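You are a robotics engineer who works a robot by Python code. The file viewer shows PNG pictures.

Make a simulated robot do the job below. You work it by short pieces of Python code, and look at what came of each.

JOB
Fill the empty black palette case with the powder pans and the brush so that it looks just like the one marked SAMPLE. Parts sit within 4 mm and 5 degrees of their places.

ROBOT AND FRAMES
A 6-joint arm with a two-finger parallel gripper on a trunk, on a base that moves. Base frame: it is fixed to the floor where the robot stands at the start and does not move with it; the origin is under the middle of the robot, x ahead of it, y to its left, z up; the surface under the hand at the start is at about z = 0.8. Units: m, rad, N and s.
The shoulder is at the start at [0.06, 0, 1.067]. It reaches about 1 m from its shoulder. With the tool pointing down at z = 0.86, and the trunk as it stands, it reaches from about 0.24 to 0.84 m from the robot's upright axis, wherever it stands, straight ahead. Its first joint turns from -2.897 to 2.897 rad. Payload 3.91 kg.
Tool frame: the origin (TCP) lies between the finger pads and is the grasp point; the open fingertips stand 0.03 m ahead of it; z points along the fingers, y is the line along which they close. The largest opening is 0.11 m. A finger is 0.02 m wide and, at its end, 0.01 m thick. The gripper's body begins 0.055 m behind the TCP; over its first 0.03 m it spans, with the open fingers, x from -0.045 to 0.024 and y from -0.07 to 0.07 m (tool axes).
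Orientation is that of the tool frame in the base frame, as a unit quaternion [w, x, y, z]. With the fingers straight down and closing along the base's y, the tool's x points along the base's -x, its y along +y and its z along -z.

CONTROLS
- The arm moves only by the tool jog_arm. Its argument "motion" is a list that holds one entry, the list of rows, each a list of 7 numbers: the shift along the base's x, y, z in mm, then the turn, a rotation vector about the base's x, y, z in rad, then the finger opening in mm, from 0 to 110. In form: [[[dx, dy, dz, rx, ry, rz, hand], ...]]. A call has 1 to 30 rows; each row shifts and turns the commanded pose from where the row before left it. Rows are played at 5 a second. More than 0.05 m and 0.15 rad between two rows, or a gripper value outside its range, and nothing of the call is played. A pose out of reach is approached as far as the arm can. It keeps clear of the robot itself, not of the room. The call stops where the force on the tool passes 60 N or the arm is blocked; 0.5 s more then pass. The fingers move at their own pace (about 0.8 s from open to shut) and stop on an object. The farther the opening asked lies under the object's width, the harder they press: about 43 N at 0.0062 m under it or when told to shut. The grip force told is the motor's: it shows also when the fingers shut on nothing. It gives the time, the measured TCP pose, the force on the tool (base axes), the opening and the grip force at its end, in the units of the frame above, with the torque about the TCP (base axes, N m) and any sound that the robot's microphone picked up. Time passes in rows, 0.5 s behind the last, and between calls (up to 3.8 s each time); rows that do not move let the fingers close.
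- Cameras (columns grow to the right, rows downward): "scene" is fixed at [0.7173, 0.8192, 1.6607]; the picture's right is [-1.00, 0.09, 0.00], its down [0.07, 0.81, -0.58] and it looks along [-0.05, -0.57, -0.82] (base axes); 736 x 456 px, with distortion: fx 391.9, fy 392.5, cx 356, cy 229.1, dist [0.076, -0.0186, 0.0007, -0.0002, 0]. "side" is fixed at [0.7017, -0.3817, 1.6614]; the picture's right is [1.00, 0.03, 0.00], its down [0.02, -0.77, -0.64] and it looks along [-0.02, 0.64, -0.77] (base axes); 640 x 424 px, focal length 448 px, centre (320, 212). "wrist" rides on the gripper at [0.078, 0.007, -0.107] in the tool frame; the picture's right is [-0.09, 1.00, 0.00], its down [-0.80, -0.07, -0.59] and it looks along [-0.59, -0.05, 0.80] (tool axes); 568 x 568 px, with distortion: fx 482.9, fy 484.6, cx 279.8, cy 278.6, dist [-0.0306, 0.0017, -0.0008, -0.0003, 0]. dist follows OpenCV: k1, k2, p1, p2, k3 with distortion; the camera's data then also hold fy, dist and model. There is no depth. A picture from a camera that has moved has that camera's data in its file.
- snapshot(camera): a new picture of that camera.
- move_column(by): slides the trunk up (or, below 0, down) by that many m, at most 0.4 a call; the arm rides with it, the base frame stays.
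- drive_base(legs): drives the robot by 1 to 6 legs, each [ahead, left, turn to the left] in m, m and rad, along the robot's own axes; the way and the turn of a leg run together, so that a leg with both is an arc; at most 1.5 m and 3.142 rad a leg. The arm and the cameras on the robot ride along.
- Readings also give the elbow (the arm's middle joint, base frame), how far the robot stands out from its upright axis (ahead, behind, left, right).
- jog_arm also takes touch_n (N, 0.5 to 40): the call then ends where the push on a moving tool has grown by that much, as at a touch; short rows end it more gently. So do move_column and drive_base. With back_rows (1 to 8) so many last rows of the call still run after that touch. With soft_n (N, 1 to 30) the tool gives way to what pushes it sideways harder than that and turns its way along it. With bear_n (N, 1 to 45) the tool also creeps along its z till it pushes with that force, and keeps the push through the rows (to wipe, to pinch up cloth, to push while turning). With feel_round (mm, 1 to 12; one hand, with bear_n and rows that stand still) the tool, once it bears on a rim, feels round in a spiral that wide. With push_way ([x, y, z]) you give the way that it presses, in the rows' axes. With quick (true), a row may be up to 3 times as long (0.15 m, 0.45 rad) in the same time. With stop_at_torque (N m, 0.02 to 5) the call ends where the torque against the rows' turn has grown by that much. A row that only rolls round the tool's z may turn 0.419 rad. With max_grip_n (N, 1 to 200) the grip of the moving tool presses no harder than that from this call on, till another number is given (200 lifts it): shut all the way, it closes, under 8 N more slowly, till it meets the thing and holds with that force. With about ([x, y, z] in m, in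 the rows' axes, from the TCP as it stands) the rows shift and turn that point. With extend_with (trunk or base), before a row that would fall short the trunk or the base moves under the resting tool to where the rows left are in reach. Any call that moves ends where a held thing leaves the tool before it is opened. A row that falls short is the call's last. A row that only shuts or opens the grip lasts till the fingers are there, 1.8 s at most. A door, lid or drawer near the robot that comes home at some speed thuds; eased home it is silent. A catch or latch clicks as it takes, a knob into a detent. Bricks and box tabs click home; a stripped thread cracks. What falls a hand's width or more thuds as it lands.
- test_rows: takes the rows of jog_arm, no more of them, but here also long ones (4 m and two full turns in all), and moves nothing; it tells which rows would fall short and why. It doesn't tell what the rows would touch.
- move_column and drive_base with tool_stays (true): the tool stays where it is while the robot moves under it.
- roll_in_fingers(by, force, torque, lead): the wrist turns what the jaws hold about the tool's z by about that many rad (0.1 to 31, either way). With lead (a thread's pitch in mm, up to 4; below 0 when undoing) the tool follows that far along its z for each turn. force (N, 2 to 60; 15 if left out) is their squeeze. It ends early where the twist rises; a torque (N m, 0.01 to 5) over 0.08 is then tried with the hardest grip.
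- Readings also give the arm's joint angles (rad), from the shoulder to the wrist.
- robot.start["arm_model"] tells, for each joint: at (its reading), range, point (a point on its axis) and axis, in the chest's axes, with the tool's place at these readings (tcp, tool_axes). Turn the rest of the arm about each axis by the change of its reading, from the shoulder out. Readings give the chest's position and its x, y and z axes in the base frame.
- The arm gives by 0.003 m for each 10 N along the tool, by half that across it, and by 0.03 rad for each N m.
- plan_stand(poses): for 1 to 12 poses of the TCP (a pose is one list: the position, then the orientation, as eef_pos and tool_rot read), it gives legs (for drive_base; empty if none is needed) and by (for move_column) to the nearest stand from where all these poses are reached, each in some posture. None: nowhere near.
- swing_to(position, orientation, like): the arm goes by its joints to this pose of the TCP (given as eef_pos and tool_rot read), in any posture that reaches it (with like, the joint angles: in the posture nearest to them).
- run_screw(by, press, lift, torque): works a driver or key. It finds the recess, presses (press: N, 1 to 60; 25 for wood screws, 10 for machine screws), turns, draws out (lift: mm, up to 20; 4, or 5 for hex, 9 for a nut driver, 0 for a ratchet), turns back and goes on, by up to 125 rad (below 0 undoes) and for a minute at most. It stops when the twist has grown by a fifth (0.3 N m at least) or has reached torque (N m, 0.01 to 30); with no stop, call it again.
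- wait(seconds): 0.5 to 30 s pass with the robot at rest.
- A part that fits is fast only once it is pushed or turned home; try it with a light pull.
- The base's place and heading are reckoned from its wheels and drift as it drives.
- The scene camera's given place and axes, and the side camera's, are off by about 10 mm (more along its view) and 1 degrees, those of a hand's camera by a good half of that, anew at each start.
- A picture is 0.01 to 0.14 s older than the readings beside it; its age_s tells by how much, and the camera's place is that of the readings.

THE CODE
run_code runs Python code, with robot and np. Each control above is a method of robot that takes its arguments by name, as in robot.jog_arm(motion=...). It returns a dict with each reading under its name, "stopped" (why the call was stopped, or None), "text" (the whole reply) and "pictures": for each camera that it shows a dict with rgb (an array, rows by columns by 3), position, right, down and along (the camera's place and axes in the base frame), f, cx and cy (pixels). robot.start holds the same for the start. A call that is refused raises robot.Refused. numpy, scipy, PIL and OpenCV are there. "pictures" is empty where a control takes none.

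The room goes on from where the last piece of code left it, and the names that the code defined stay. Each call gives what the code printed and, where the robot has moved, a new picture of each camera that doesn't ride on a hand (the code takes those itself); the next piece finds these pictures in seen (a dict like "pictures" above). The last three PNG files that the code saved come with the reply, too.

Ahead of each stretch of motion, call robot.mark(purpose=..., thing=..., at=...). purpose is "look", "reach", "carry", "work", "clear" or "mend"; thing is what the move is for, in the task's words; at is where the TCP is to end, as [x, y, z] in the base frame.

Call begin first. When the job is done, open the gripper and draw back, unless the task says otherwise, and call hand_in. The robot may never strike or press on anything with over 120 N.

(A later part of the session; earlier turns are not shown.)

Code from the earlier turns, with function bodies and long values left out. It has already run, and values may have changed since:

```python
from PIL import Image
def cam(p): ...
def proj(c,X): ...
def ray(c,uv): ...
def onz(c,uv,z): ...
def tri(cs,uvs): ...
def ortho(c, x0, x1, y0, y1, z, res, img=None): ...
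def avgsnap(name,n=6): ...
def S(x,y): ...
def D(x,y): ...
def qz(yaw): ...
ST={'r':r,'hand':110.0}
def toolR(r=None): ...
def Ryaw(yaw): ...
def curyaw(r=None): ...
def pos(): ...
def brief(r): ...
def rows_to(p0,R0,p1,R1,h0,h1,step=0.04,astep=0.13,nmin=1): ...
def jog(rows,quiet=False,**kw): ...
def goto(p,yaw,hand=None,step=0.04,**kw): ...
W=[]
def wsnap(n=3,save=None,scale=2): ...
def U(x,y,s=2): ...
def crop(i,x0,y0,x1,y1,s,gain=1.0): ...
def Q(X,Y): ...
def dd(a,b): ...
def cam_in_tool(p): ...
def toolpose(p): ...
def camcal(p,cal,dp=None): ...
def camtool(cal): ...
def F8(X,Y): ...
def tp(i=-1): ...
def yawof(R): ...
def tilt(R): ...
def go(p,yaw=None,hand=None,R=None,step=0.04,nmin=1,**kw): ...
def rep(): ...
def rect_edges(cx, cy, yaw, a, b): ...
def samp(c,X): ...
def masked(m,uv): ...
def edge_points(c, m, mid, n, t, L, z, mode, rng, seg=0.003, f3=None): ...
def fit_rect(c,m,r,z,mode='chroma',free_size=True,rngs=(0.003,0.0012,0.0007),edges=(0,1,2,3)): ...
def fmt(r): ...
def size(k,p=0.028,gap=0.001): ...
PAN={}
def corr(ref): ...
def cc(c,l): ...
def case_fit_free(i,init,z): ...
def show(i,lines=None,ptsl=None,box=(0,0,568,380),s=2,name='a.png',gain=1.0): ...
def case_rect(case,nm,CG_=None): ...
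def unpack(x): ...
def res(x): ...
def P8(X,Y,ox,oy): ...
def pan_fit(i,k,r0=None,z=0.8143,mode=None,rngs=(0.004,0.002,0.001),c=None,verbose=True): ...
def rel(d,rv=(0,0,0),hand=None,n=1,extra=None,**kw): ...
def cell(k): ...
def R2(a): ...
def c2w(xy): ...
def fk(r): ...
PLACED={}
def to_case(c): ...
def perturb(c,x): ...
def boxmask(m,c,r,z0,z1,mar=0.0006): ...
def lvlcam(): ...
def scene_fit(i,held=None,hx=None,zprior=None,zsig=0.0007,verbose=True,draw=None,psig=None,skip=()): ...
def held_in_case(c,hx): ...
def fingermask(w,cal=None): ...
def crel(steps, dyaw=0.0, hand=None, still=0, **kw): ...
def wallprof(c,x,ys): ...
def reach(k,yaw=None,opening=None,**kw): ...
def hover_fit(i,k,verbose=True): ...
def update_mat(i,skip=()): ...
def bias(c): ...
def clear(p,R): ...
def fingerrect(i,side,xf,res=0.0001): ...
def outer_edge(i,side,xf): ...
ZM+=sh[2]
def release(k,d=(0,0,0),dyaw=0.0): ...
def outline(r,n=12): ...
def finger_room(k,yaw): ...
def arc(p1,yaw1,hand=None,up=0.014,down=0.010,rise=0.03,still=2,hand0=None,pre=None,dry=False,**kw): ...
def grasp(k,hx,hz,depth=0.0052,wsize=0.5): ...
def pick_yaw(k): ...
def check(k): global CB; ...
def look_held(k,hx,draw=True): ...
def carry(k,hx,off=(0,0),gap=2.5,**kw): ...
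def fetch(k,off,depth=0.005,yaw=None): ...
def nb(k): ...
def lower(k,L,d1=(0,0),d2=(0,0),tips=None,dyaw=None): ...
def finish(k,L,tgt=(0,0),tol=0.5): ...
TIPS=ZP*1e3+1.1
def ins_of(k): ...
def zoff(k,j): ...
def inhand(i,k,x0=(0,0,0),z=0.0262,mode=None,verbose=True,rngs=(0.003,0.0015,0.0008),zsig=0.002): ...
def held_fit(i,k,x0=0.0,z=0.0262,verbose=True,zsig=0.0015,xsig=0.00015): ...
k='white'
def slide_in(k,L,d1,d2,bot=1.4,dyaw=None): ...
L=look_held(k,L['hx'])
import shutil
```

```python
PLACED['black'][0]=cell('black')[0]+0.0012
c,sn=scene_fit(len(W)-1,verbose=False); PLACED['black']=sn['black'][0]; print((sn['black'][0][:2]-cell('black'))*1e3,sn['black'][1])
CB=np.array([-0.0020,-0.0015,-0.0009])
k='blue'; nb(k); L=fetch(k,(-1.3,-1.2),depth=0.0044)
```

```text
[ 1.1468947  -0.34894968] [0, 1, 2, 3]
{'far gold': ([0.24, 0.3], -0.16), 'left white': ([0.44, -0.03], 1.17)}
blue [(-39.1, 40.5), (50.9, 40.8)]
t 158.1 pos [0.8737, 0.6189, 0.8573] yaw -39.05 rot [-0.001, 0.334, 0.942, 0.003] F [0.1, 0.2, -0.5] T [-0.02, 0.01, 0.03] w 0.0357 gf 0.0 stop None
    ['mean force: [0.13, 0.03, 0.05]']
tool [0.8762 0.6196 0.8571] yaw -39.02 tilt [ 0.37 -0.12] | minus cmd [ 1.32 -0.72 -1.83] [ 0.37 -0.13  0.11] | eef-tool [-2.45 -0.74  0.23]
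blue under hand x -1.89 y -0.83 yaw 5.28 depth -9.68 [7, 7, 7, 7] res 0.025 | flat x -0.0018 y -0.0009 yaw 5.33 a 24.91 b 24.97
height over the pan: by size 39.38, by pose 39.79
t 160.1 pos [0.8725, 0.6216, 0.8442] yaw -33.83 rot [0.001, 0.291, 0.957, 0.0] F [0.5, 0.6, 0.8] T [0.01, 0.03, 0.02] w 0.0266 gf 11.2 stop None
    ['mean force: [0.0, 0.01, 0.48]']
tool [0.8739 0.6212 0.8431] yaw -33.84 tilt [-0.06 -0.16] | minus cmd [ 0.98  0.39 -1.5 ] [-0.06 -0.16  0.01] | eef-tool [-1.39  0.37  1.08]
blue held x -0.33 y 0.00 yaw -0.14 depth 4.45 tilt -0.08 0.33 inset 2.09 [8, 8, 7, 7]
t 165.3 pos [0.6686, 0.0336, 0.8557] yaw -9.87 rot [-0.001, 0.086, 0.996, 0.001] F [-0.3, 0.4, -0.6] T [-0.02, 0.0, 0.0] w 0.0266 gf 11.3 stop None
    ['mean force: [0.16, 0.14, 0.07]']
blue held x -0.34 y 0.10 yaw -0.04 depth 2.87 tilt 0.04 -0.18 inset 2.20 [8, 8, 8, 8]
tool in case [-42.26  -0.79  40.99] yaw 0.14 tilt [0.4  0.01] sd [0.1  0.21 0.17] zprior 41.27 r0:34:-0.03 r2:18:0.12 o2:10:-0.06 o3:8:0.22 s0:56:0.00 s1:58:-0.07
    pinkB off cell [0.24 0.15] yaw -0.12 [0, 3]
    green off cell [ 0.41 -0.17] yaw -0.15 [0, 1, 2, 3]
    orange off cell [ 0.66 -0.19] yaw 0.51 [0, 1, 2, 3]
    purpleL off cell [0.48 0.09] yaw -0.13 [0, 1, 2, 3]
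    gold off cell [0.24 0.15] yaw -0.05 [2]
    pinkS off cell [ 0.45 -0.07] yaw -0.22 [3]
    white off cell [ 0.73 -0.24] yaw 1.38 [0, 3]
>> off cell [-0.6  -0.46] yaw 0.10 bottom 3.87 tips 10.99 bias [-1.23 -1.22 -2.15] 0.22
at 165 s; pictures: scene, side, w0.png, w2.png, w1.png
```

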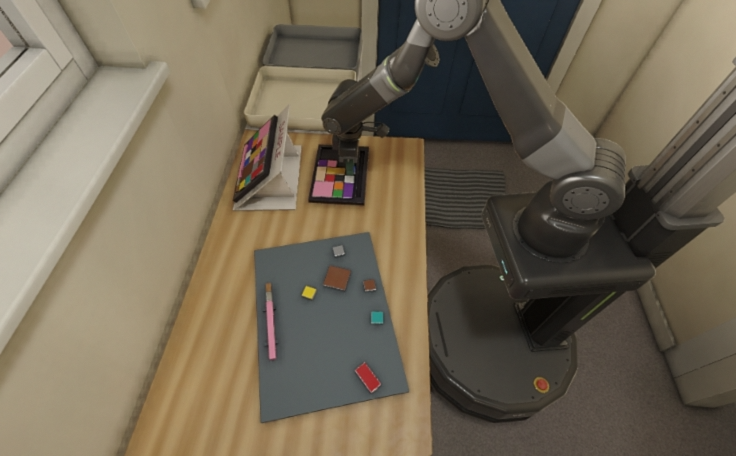

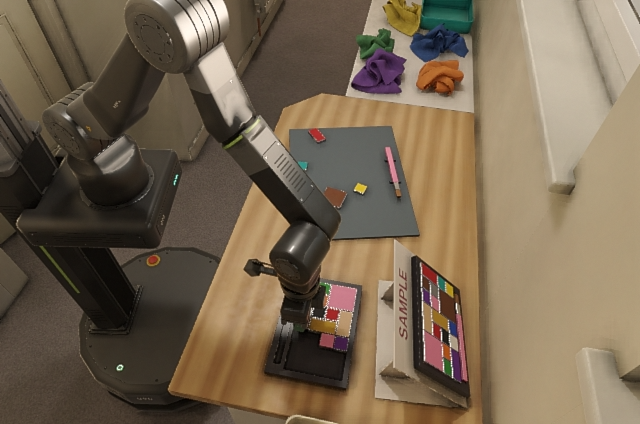

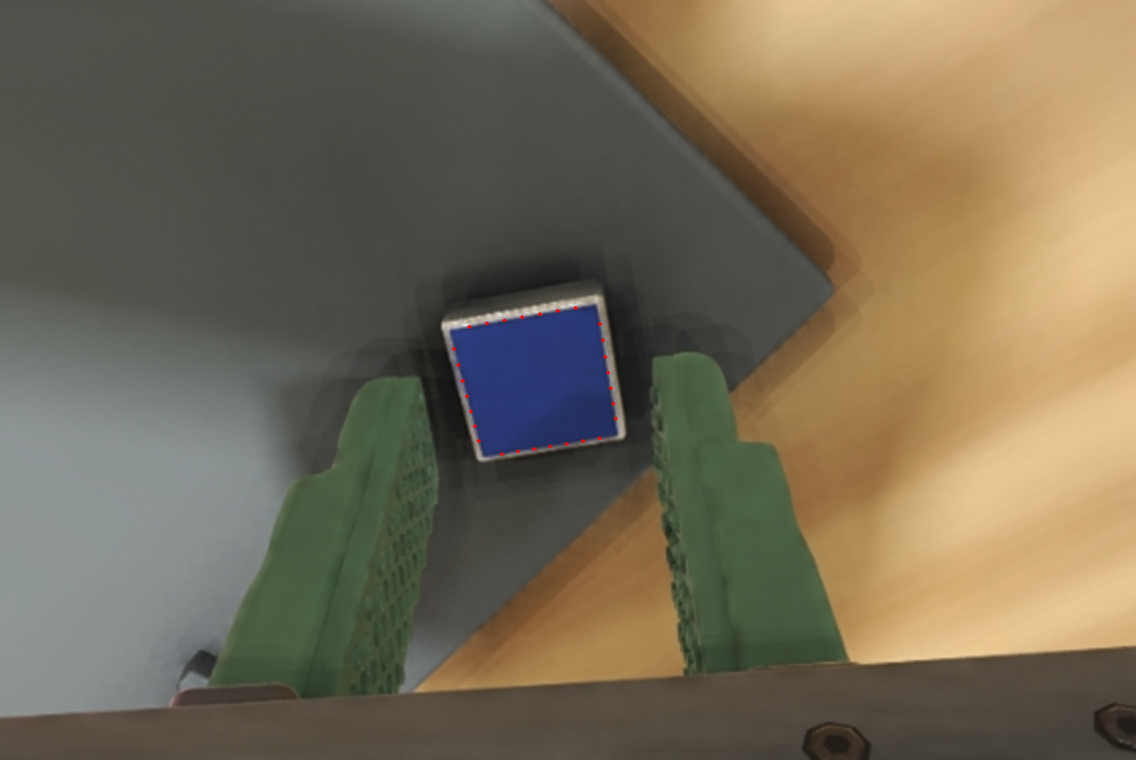

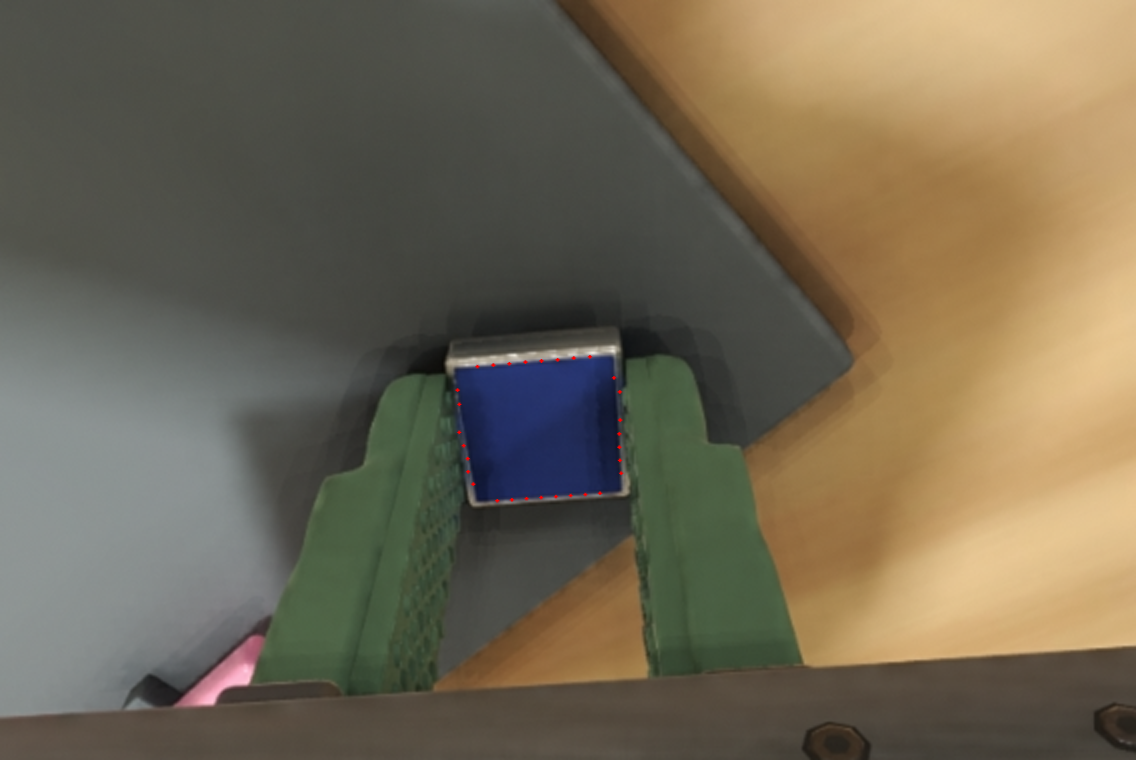

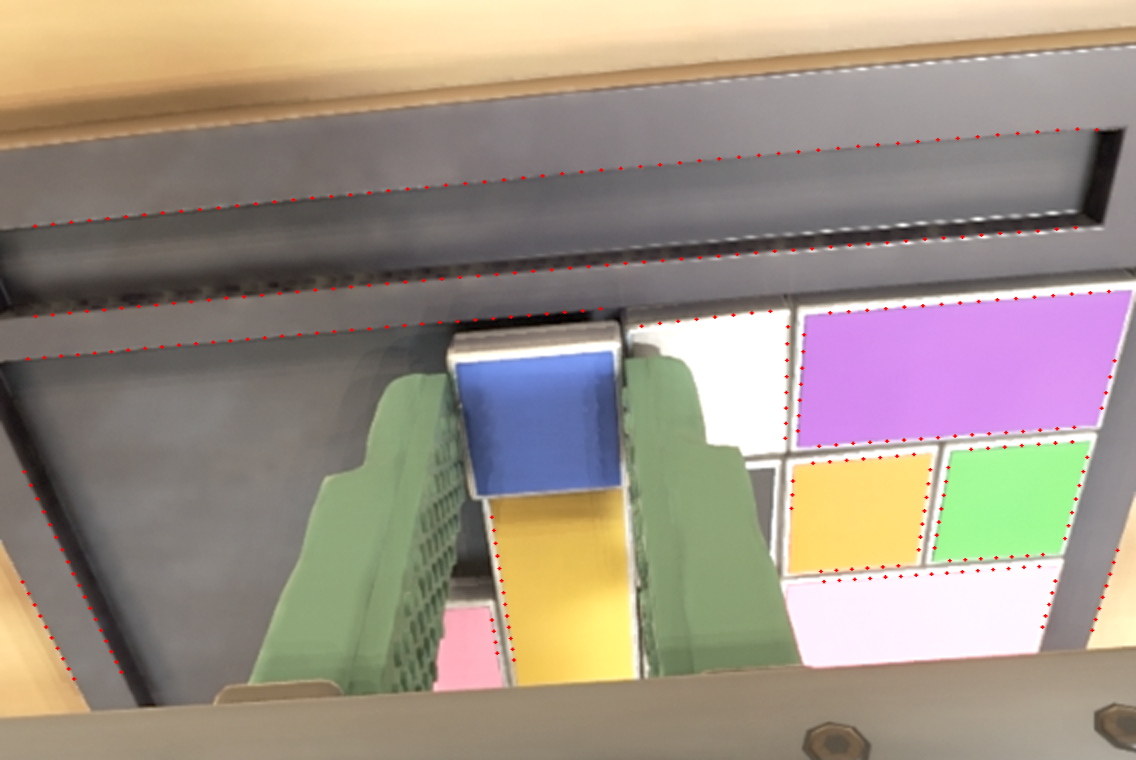

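```python
L=slide_in(k,L,(0.2,-0.1),(0.8,0.2),bot=1.2)
Image.fromarray(crop(L['i'],190,130,360,290,6,1.3)).save('a.png')
```

```text
t 166.8 pos [0.6687, 0.0333, 0.8539] yaw -9.87 rot [-0.001, 0.086, 0.996, 0.001] F [0.5, 0.1, -0.3] T [-0.01, -0.02, 0.02] w 0.0266 gf 11.5 stop None
    ['mean force: [-0.36, -0.08, -0.35]']
blue held x -0.32 y 0.10 yaw -0.08 depth 2.83 tilt 0.04 -0.16 inset 2.19 [8, 8, 8, 8]
tool in case [-42.38  -1.05  39.58] yaw 0.14 tilt [ 0.45 -0.04] sd [0.09 0.2  0.16] zprior 39.30 r0:24:-0.02 r2:18:0.10 o2:9:-0.05 o3:6:0.25 s0:56:-0.00 s1:58:-0.03
    pinkB off cell [0.33 0.11] yaw -0.22 [0, 3]
    green off cell [ 0.43 -0.18] yaw -0.14 [0, 1, 2, 3]
    orange off cell [ 0.69 -0.21] yaw 0.56 [0, 1, 2, 3]
    purpleL off cell [0.51 0.06] yaw -0.13 [0, 1, 2, 3]
    gold off cell [0.24 0.06] yaw -0.14 [2]
    pinkS off cell [ 0.45 -0.09] yaw -0.23 [3]
    white off cell [ 0.72 -0.24] yaw 1.38 [0, 3]
>> off cell [-0.67 -0.69] yaw 0.06 bottom 2.41 tips 9.58 bias [-2.4  -1.38 -0.9 ] 0.32
at 167 s; pictures: scene, side, w1.png, a.png
```

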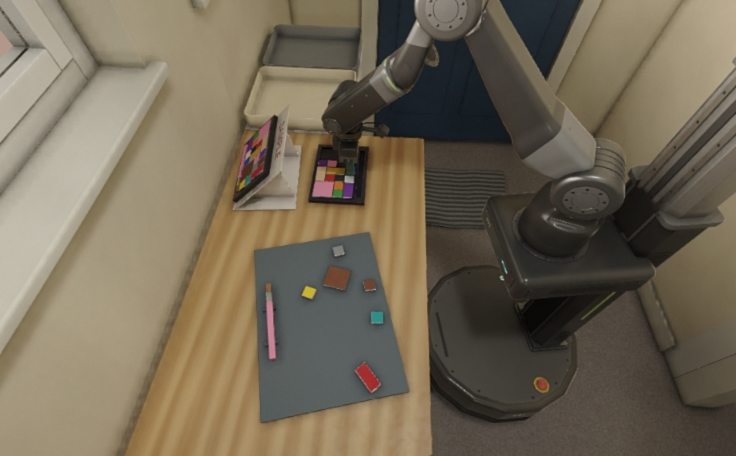

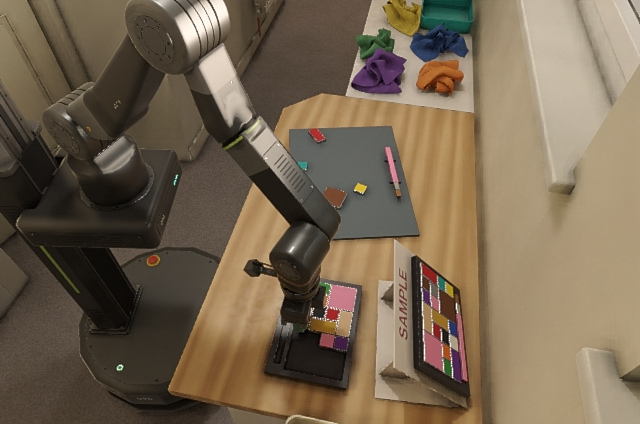

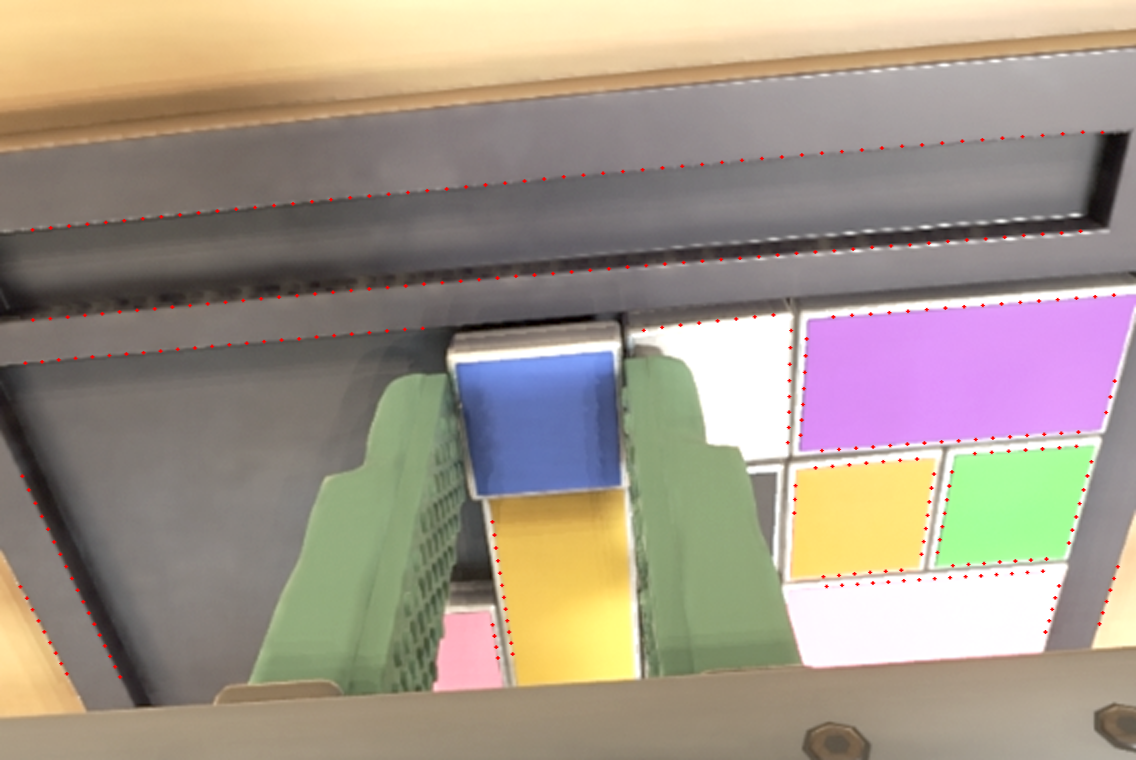

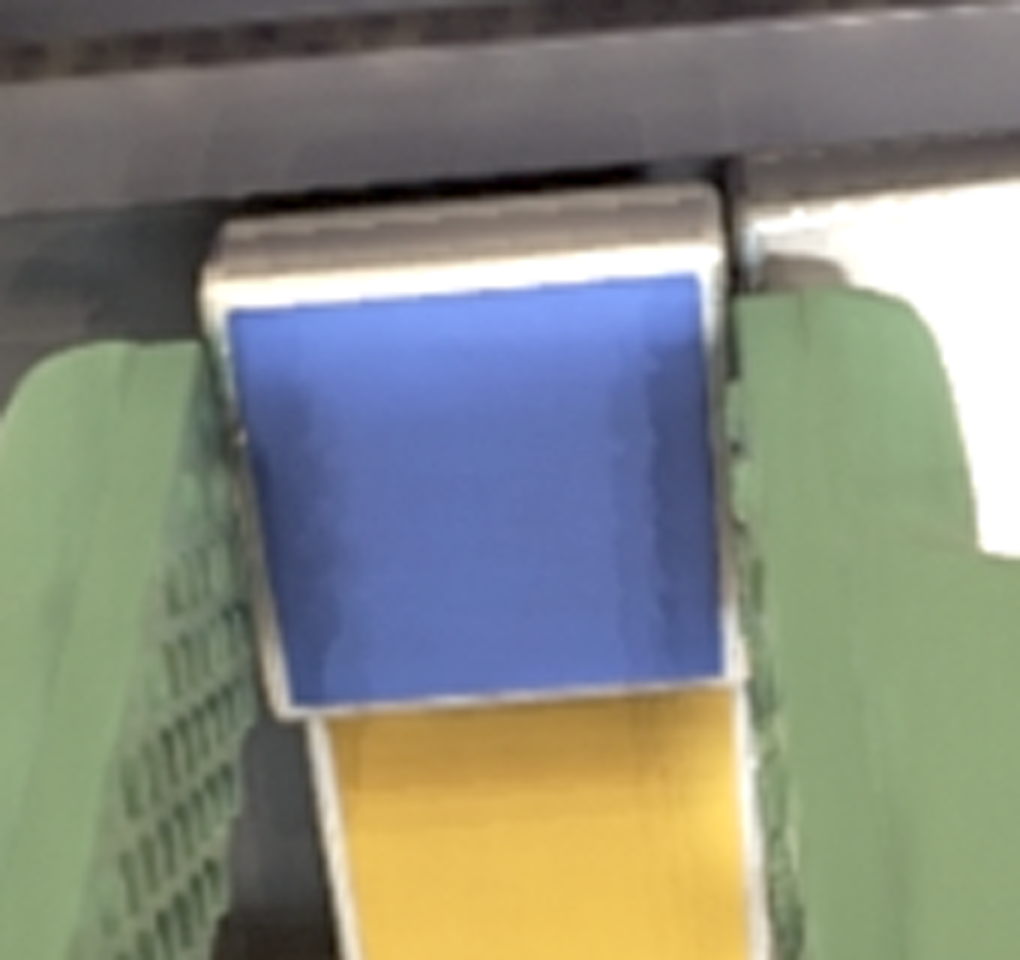

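```python
crel([(0.85,0.35,-0.4),(0,0,-1.0),(0,0,-1.8),(0,0,-1.2)],still=2,touch_n=4.5)
L=look_held(k,L['hx'])
if not ST['r']['stopped'] and L['bot']<-0.5 and L['off'][0]>-0.3: c=release(k)
```

```text
t 168.2 pos [0.6706, 0.0334, 0.8492] yaw -9.87 rot [-0.001, 0.086, 0.996, 0.001] F [1.0, 0.4, -0.4] T [0.0, 0.01, 0.0] w 0.0266 gf 10.5 stop None
    ['mean force: [0.28, 0.29, 0.07]']
blue held x -0.30 y 0.10 yaw -0.14 depth 2.82 tilt 0.07 -0.19 inset 2.19 [8, 8, 8, 8]
tool in case [-41.07  -0.94  35.26] yaw 0.17 tilt [ 0.45 -0.16] sd [0.1  0.23 0.26] zprior 34.70 r0:23:-0.06 r2:15:0.06 o2:7:-0.04 s0:54:0.07 s1:57:-0.05
    pinkB off cell [0.49 0.31] yaw -0.14 [0, 3]
    green off cell [0.47 0.03] yaw -0.11 [0, 1, 2, 3]
    orange off cell [ 0.73 -0.05] yaw 0.58 [0, 1, 2, 3]
    purpleL off cell [0.48 0.2 ] yaw -0.14 [0, 1, 2]
    gold off cell [0.24 0.16] yaw -0.01 [2]
    pinkS off cell [0.45 0.05] yaw -0.08 [3]
    white off cell [ 0.67 -0.12] yaw 1.30 [0, 3]
>> off cell [ 0.73 -0.58] yaw 0.03 bottom -1.92 tips 5.26 bias [-1.98 -1.69 -0.82] 0.35
t 169.0 pos [0.6706, 0.0336, 0.8494] yaw -9.87 rot [-0.001, 0.086, 0.996, 0.002] F [-0.1, -0.5, 0.1] T [0.02, -0.02, 0.01] w 0.0329 gf 0.2 stop None
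    ['mean force: [-0.06, -0.06, -0.28]']
tool in case [-41.15  -0.6   35.64] yaw 0.17 tilt [0.49 0.09] sd [0.1  0.24 0.28] zprior 34.80 r0:24:-0.03 r2:15:0.11 o2:6:-0.01 s0:55:0.07 s1:57:-0.06
    pinkB off cell [0.42 0.48] yaw -0.22 [0, 3]
    green off cell [0.48 0.24] yaw -0.14 [0, 1, 2, 3]
    orange off cell [0.73 0.07] yaw 0.67 [0, 1, 3]
    purpleL off cell [0.51 0.36] yaw -0.12 [0, 1, 2]
    redS off cell [0.86 0.75] yaw -0.12 [2]
    gold off cell [0.72 0.14] yaw 0.08 [0, 2, 3]
    pinkS off cell [0.53 0.13] yaw -0.12 [0, 3]
    white off cell [ 0.69 -0.  ] yaw 1.26 [0, 3]
    blue off cell [ 0.13 -0.79] yaw -0.01 [0, 1, 2, 3]
bias [-2.01 -1.34 -0.43]
at 169 s; pictures: scene, side, w1.png
```

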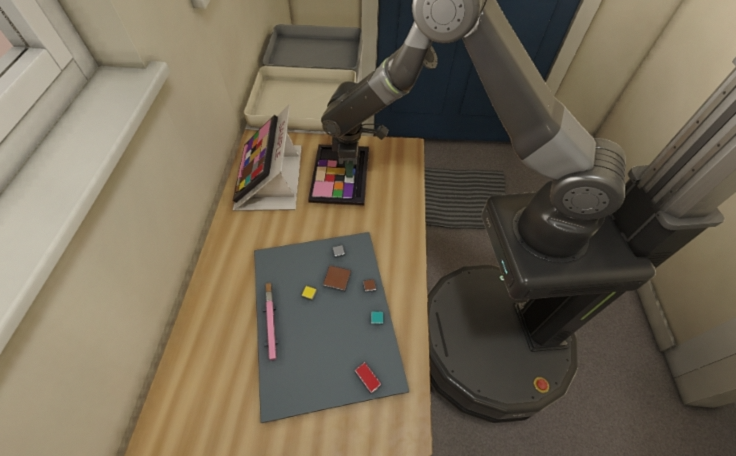

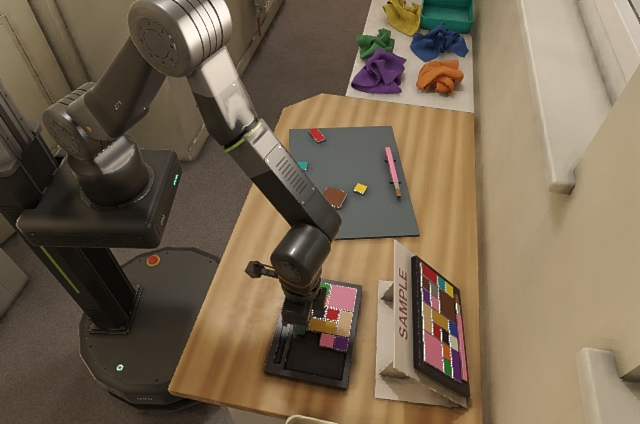

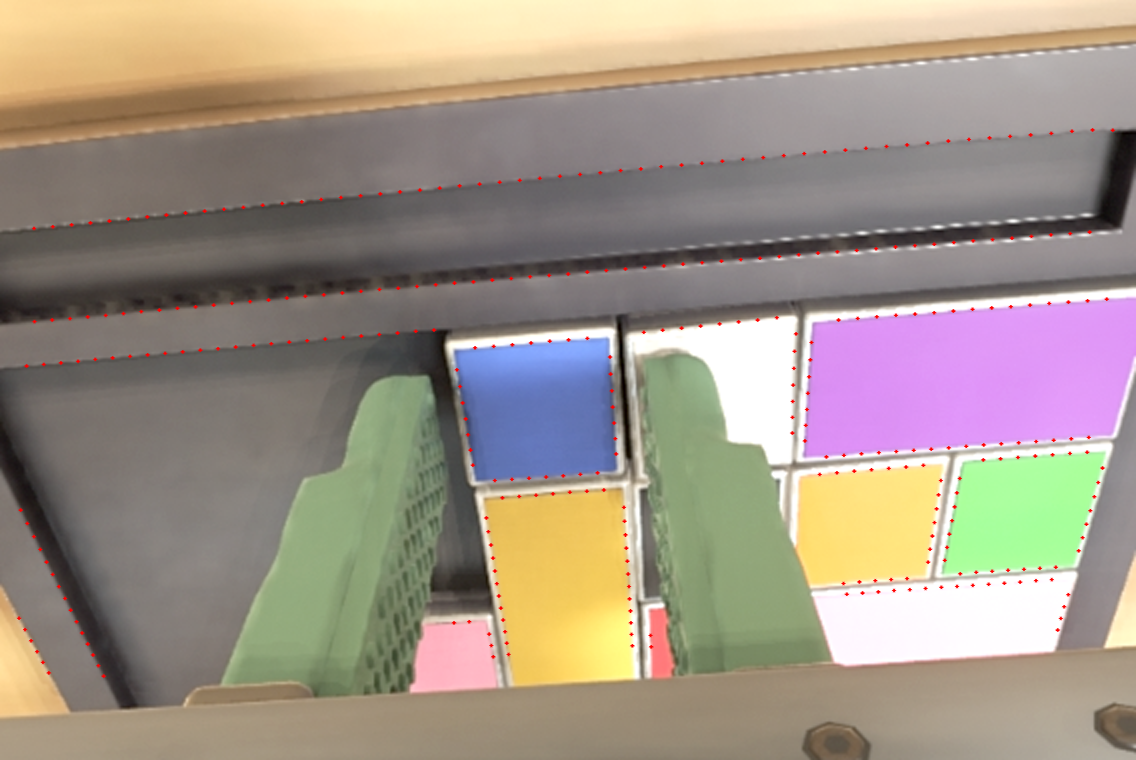

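```python
CB=np.array([-0.0020,-0.0014,-0.0007])
k='brownS'; nb(k); L=fetch(k,(-0.8,-1.1),depth=0.0046)
```

```text
{'left purpleS': ([-0.03, -0.23], -0.25)}
brownS [(3.3, 31.2), (-86.7, 22.0)]
t 172.7 pos [0.6567, 0.4022, 0.8561] yaw 3.32 rot [-0.004, -0.029, 1.0, 0.003] F [0.2, 0.2, -0.1] T [0.01, 0.0, -0.03] w 0.0358 gf 0.1 stop None
    ['mean force: [0.03, 0.03, 0.15]']
tool [0.657  0.4023 0.8559] yaw 3.29 tilt [0.3 0.4] | minus cmd [-0.25 -0.9  -2.96] [ 0.3   0.4  -0.01] | eef-tool [-0.32 -0.05  0.16]
brownS under hand x 0.35 y -1.96 yaw 0.31 depth -11.23 [7, 7, 7, 7] res 0.029 | flat x -0.0007 y -0.0018 yaw 0.28 a 24.80 b 24.49
height over the pan: by size 40.93, by pose 39.01
  mat teal [-0.6 -1.3] -0.9
t 174.9 pos [0.6557, 0.4007, 0.8427] yaw 3.90 rot [-0.001, -0.034, 0.999, 0.001] F [-1.0, 0.8, -0.6] T [-0.01, 0.02, 0.01] w 0.0269 gf 11.9 stop None
    ['mean force: [-0.08, 0.05, 0.25]']
tool [0.6565 0.4028 0.8417] yaw 3.73 tilt [0.08 0.25] | minus cmd [-0.73  1.57 -2.28] [0.08 0.25 0.11] | eef-tool [-0.81 -2.13  0.95]
brownS held x -1.35 y -0.01 yaw 0.22 depth 4.20 tilt 0.04 0.03 inset 2.38 [8, 8, 8, 8]
t 179.1 pos [0.7428, -0.0354, 0.8569] yaw -9.87 rot [-0.002, 0.086, 0.996, 0.002] F [0.8, 0.3, -0.4] T [0.03, -0.02, 0.01] w 0.0269 gf 12.4 stop None
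    ['mean force: [-0.08, -0.04, -0.07]']
brownS held x -1.31 y 0.03 yaw 0.58 depth 4.26 tilt 0.03 0.00 inset 2.26 [8, 8, 8, 8]
tool in case [ 42.57 -55.45  42.12] yaw 0.05 tilt [0.54 0.32] sd [0.25 0.24 0.28] zprior 41.98 r2:22:0.08 o1:21:0.07 o2:28:0.01
    pinkB off cell [0.42 0.67] yaw -0.05 [2]
    tan off cell [-0.11  0.28] yaw -0.05 [0, 1, 2, 3]
    purpleS off cell [ 0.04 -0.27] yaw -0.29 [0, 3]
    redS off cell [0.29 1.09] yaw 0.09 [0, 1, 2]
    black off cell [ 0.69 -0.35] yaw -0.11 [1]
    gold off cell [0.21 0.5 ] yaw 0.05 [1, 2, 3]
    pinkS off cell [0.41 0.33] yaw -0.22 [0, 1, 2, 3]
>> off cell [-0.92  0.88] yaw 0.64 bottom 6.38 tips 12.12 bias [-1.7   0.21 -1.08] 0.49
at 179 s; pictures: scene, side, w0.png, w2.png, w1.png
```

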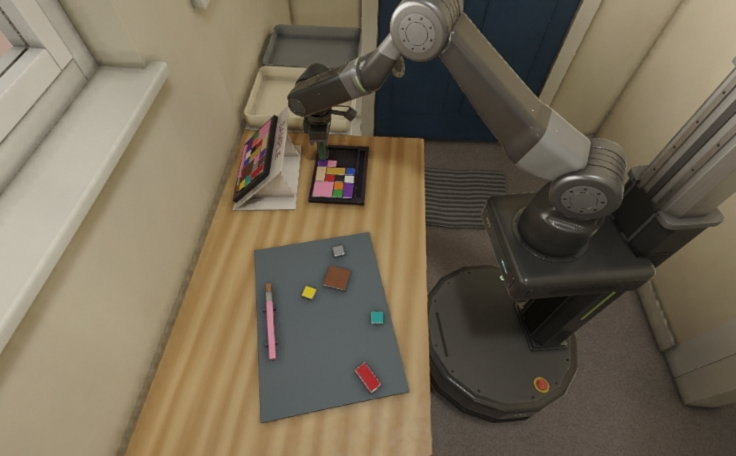

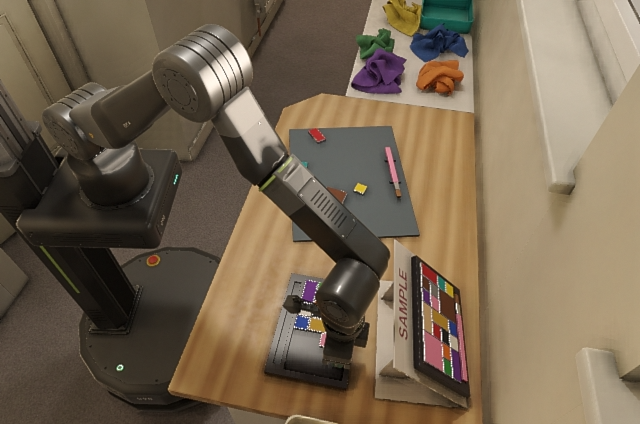

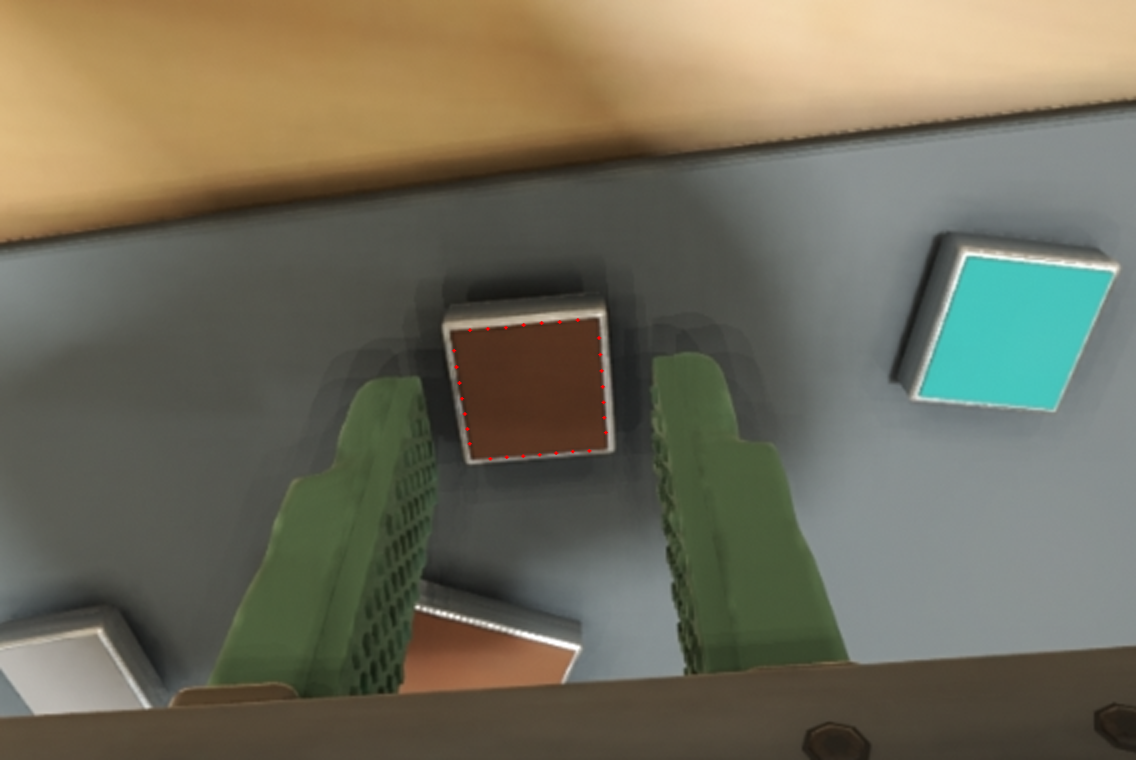

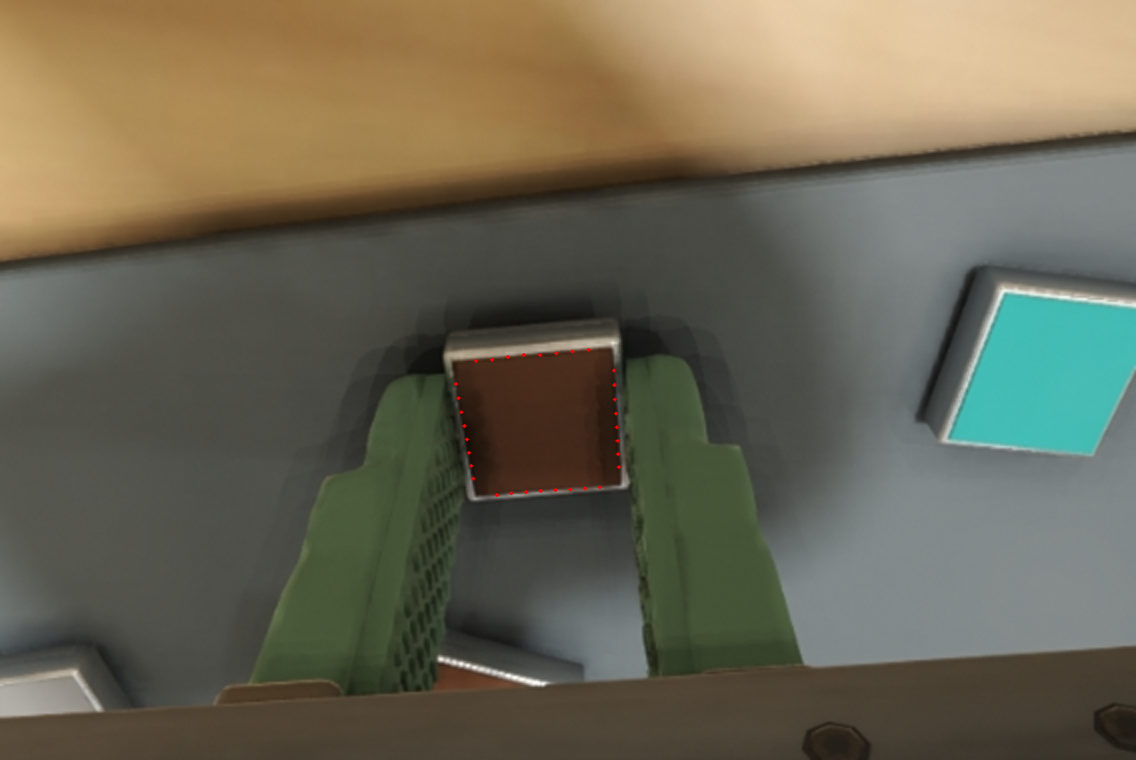

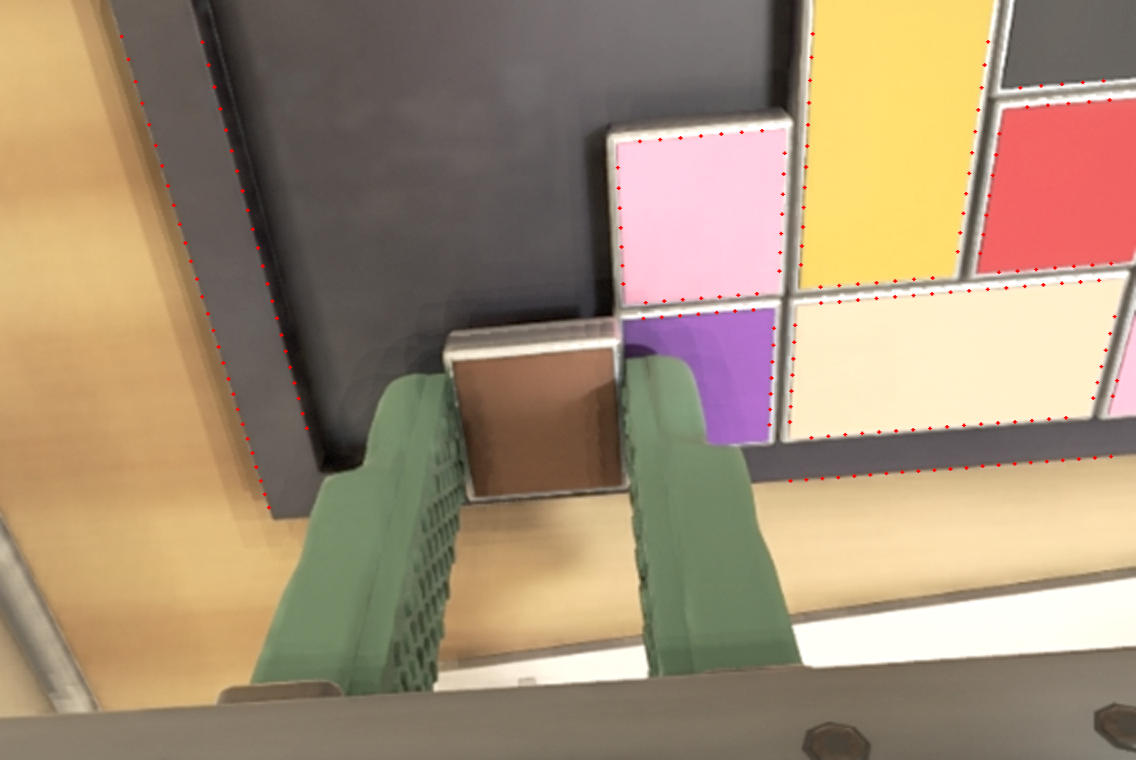

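```python
crel([(0.0,-1.4,-0.8)],dyaw=np.radians(-0.3),still=1)
L=look_held(k,L['hx'])
assert L['off'][1]<-0.2 and L['off'][0]<-0.2
L=lower(k,L,(0,0),(-0.1-L['off'][0],max(0,-0.2-L['off'][1])),tips=TIPS,dyaw=0)
```

```text
t 179.6 pos [0.7425, -0.0367, 0.8564] yaw -10.44 rot [-0.003, 0.091, 0.996, 0.003] F [-0.2, 0.1, 0.9] T [0.01, -0.01, 0.02] w 0.0269 gf 11.9 stop None
brownS held x -1.30 y -0.03 yaw 0.35 depth 4.10 tilt -0.09 0.13 inset 2.23 [8, 8, 8, 8]
tool in case [ 42.92 -57.57  42.07] yaw -0.43 tilt [0.65 0.33] sd [0.25 0.25 0.28] zprior 41.28 r2:22:0.08 o1:21:0.08 o2:28:-0.00
    tan off cell [-0.12  0.24] yaw -0.01 [0, 1, 2, 3]
    purpleS off cell [ 0.05 -0.32] yaw -0.26 [0, 3]
    redS off cell [0.27 1.01] yaw 0.12 [0, 1, 2]
    black off cell [0.68 0.1 ] yaw -0.05 [1, 2]
    gold off cell [0.23 0.4 ] yaw 0.11 [1, 2, 3]
    pinkS off cell [0.44 0.23] yaw -0.24 [0, 1, 2, 3]
>> off cell [-0.56 -1.23] yaw -0.08 bottom 6.17 tips 12.07 bias [-1.48 -0.55 -0.33] 0.31
t 181.3 pos [0.7424, -0.037, 0.8495] yaw -10.33 rot [-0.003, 0.09, 0.996, 0.003] F [1.1, -0.2, 0.2] T [-0.02, -0.01, 0.0] w 0.0269 gf 13.0 stop None
    ['mean force: [0.23, 0.13, -0.33]']
brownS held x -1.29 y 0.01 yaw 0.41 depth 4.44 tilt 0.02 -0.28 inset 2.15 [8, 8, 8, 8]
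tool in case [ 42.76 -57.11  34.57] yaw -0.34 tilt [0.7  0.33] sd [0.21 0.23 0.24] zprior 34.32 r2:22:0.08 o1:29:0.11 o2:28:-0.01
    tan off cell [-0.15  0.41] yaw -0.02 [0, 1, 2]
    purpleS off cell [ 0.01 -0.17] yaw -0.26 [0, 3]
    redS off cell [0.17 1.23] yaw 0.23 [0, 1, 2]
    black off cell [ 0.6  -0.35] yaw -0.14 [1]
    gold off cell [0.17 0.57] yaw 0.16 [1, 2, 3]
    pinkS off cell [0.38 0.35] yaw -0.21 [0, 1, 2, 3]
>> off cell [-0.71 -0.71] yaw 0.07 bottom -0.99 tips 4.57 bias [-2.19 -1.01 -1.07] 0.40
at 181 s; pictures: scene, side, w1.png
```

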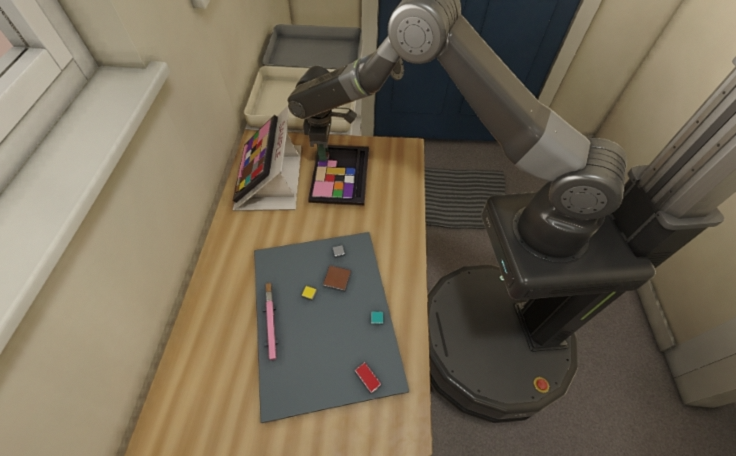

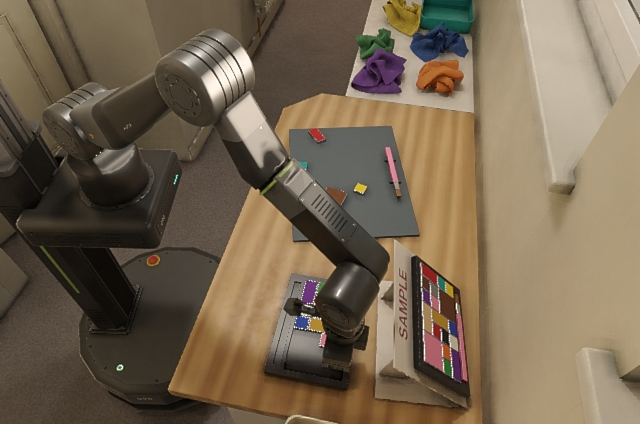

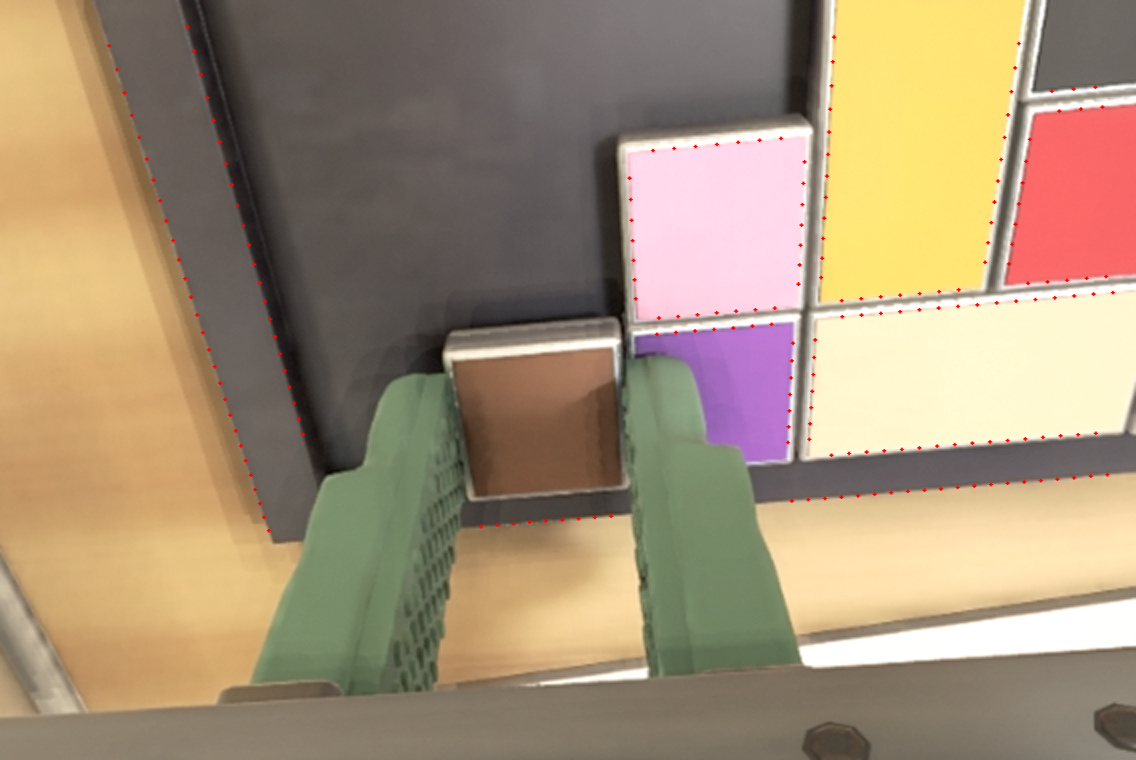

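```python
c=release(k,(0.5,0.6,0.1))
```

```text
t 182.4 pos [0.7437, -0.0353, 0.8482] yaw -10.44 rot [-0.004, 0.091, 0.996, 0.004] F [0.1, 0.2, 0.1] T [0.03, 0.02, 0.01] w 0.0326 gf 0.1 stop None
    ['mean force: [-0.24, 0.01, 0.04]']
tool in case [ 43.61 -55.76  34.05] yaw -0.34 tilt [0.75 0.4 ] sd [0.2  0.24 0.23] zprior 33.81 r2:21:0.11 o1:28:0.12 o2:27:0.01
    tan off cell [-0.13  0.33] yaw 0.03 [0, 1, 2]
    purpleS off cell [-0.02  0.5 ] yaw -0.29 [0, 3]
    redS off cell [0.2  1.14] yaw 0.21 [0, 1, 2]
    black off cell [0.61 0.18] yaw -0.05 [1, 2]
    gold off cell [0.2 0.5] yaw 0.17 [1, 2, 3]
    pinkS off cell [0.3  0.55] yaw 0.11 [0, 1, 2, 3]
    brownS off cell [-0.22  0.44] yaw -0.51 [0, 1, 2, 3]
bias [-1.71 -0.33 -1.68]
at 182 s; pictures: scene, side, w1.png
```

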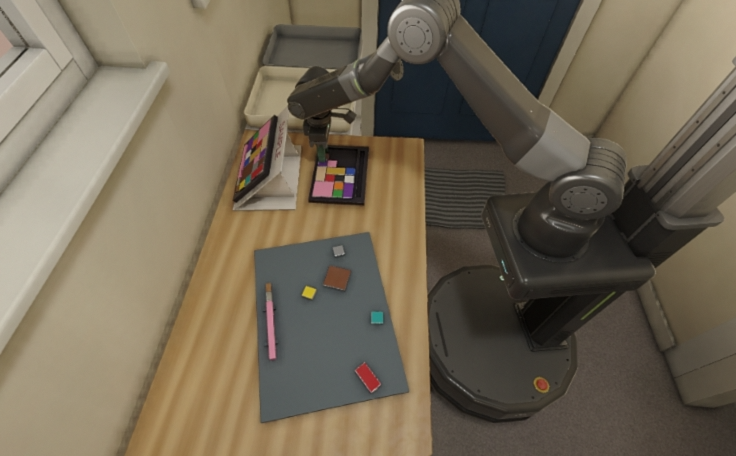

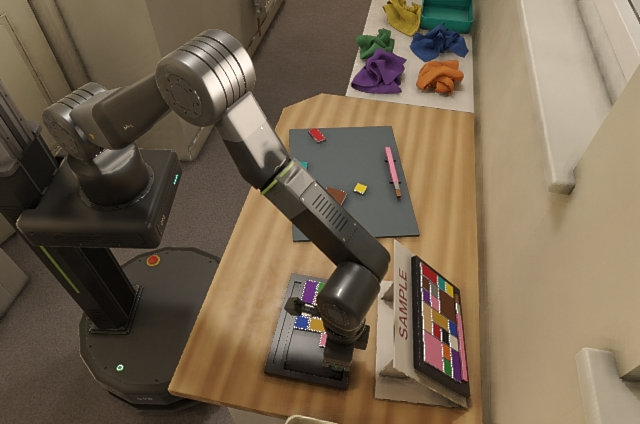

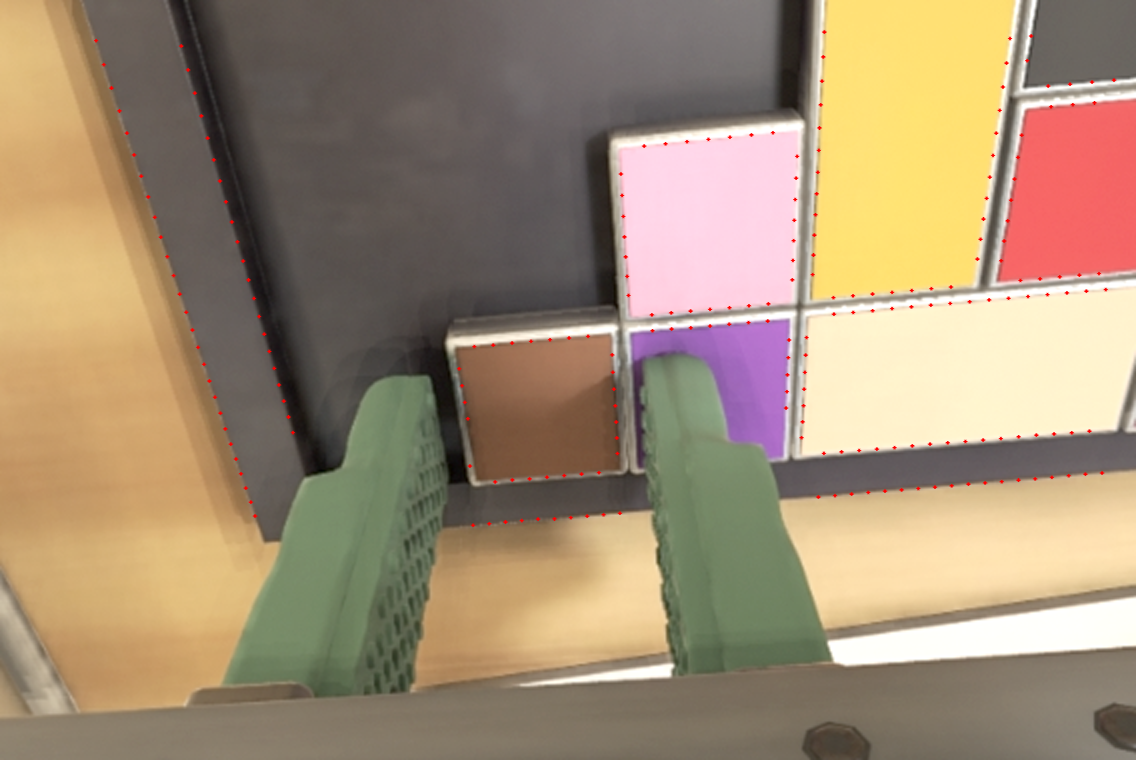

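```python
r_,_=pan_fit(2,'gray',z=ZM-0.0005,rngs=(0.004,0.003,0.0015,0.0008)); print(fmt(PAN['gray'])); PAN['gray'][:3]=r_[:3]
CB=np.array([-0.0019,-0.0005,-0.0009])
k='gray'; nb(k); i=reach(k,pick_yaw(k)); hx,hz=hover_fit(i,k); shutil.copy('w1.png','w0.png')
assert abs(hx[0])<0.006 and abs(hx[1])<0.0032 and abs(hx[2])<np.radians(12) and abs(hz+hx[3])<0.003
hx=grasp(k,hx,hz,depth=0.0047,wsize=0.15)
L=carry(k,hx,off=(-1.2,-0.7))
```

```text
gray x 0.7221 y 0.2968 yaw 9.55 a 27.20 b 27.18 [8, 8, 8, 8] 0.038 z by size 0.8187
x 0.7241 y 0.2973 yaw 3.71 a 27.00 b 27.00
{'far brownS': ([-0.22, 0.44], -0.51), 'left pinkS': ([0.3, 0.55], 0.11)}
gray [(9.6, 18.0), (-80.4, 26.9)]
t 186.1 pos [0.7228, 0.2961, 0.8555] yaw 9.64 rot [-0.004, -0.084, 0.996, 0.004] F [-0.2, -0.2, 0.8] T [0.01, -0.04, 0.01] w 0.0359 gf 0.1 stop None
    ['mean force: [0.19, 0.06, 0.32]']
tool [0.723  0.2971 0.8563] yaw 9.49 tilt [0.23 0.37] | minus cmd [-0.72 -1.08 -2.58] [ 0.23  0.37 -0.06] | eef-tool [-0.16 -0.97 -0.82]
gray under hand x -1.15 y 0.11 yaw 0.02 depth -8.11 [8, 8, 8, 8] res 0.014 | flat x -0.0006 y 0.0000 yaw 0.03 a 27.45 b 27.46
height over the pan: by size 37.81, by pose 38.94
t 188.2 pos [0.7228, 0.2976, 0.8449] yaw 9.64 rot [-0.001, -0.084, 0.996, 0.002] F [0.8, -1.2, 1.9] T [0.01, -0.02, 0.02] w 0.027 gf 12.2 stop None
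    ['mean force: [0.11, -0.09, 0.77]']
tool [0.7233 0.2966 0.8446] yaw 9.53 tilt [0.2  0.19] | minus cmd [ 0.29 -1.51 -0.57] [ 0.2   0.19 -0.04] | eef-tool [-0.5   1.03  0.34]
gray held x -1.75 y 0.07 yaw 0.31 depth 4.34 tilt -0.01 0.04 inset -0.14 [9, 9, 9, 9]
t 191.9 pos [0.7153, -0.0317, 0.8577] yaw -10.10 rot [-0.001, 0.088, 0.996, 0.0] F [-0.4, -0.4, 0.1] T [-0.03, -0.02, 0.01] w 0.027 gf 12.4 stop None
    ['mean force: [-0.13, -0.26, -0.02]']
gray held x -1.71 y -0.04 yaw 0.43 depth 4.40 tilt -0.03 0.06 inset -0.14 [9, 9, 4, 5]
tool in case [ 14.2  -57.02  42.18] yaw 0.08 tilt [0.29 0.16] sd [0.22 0.18 0.23] zprior 42.42 r2:23:0.08 o1:32:0.11 o2:29:0.01
    pinkB off cell [0.42 0.85] yaw 0.04 [2]
    tan off cell [-0.17  0.47] yaw 0.02 [0, 1, 2, 3]
    redS off cell [0.17 1.19] yaw 0.06 [0, 1, 2, 3]
    black off cell [0.56 0.25] yaw 0.00 [0, 1, 2]
    gold off cell [0.22 0.6 ] yaw 0.17 [0, 1, 2, 3]
    pinkS off cell [0.23 0.65] yaw 0.19 [0, 3]
    white off cell [ 0.27 -0.01] yaw 1.27 [1]
    blue off cell [-0.27 -0.4 ] yaw 0.12 [1, 2, 3]
    brownS off cell [-0.41 -0.39] yaw -0.60 [1, 2]
>> off cell [-1.6 -0.9] yaw 0.51 bottom 6.58 tips 12.18 bias [-2.29 -0.69 -1.08] 0.61
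at 192 s; pictures: scene, side, w0.png, w2.png, w1.png
```

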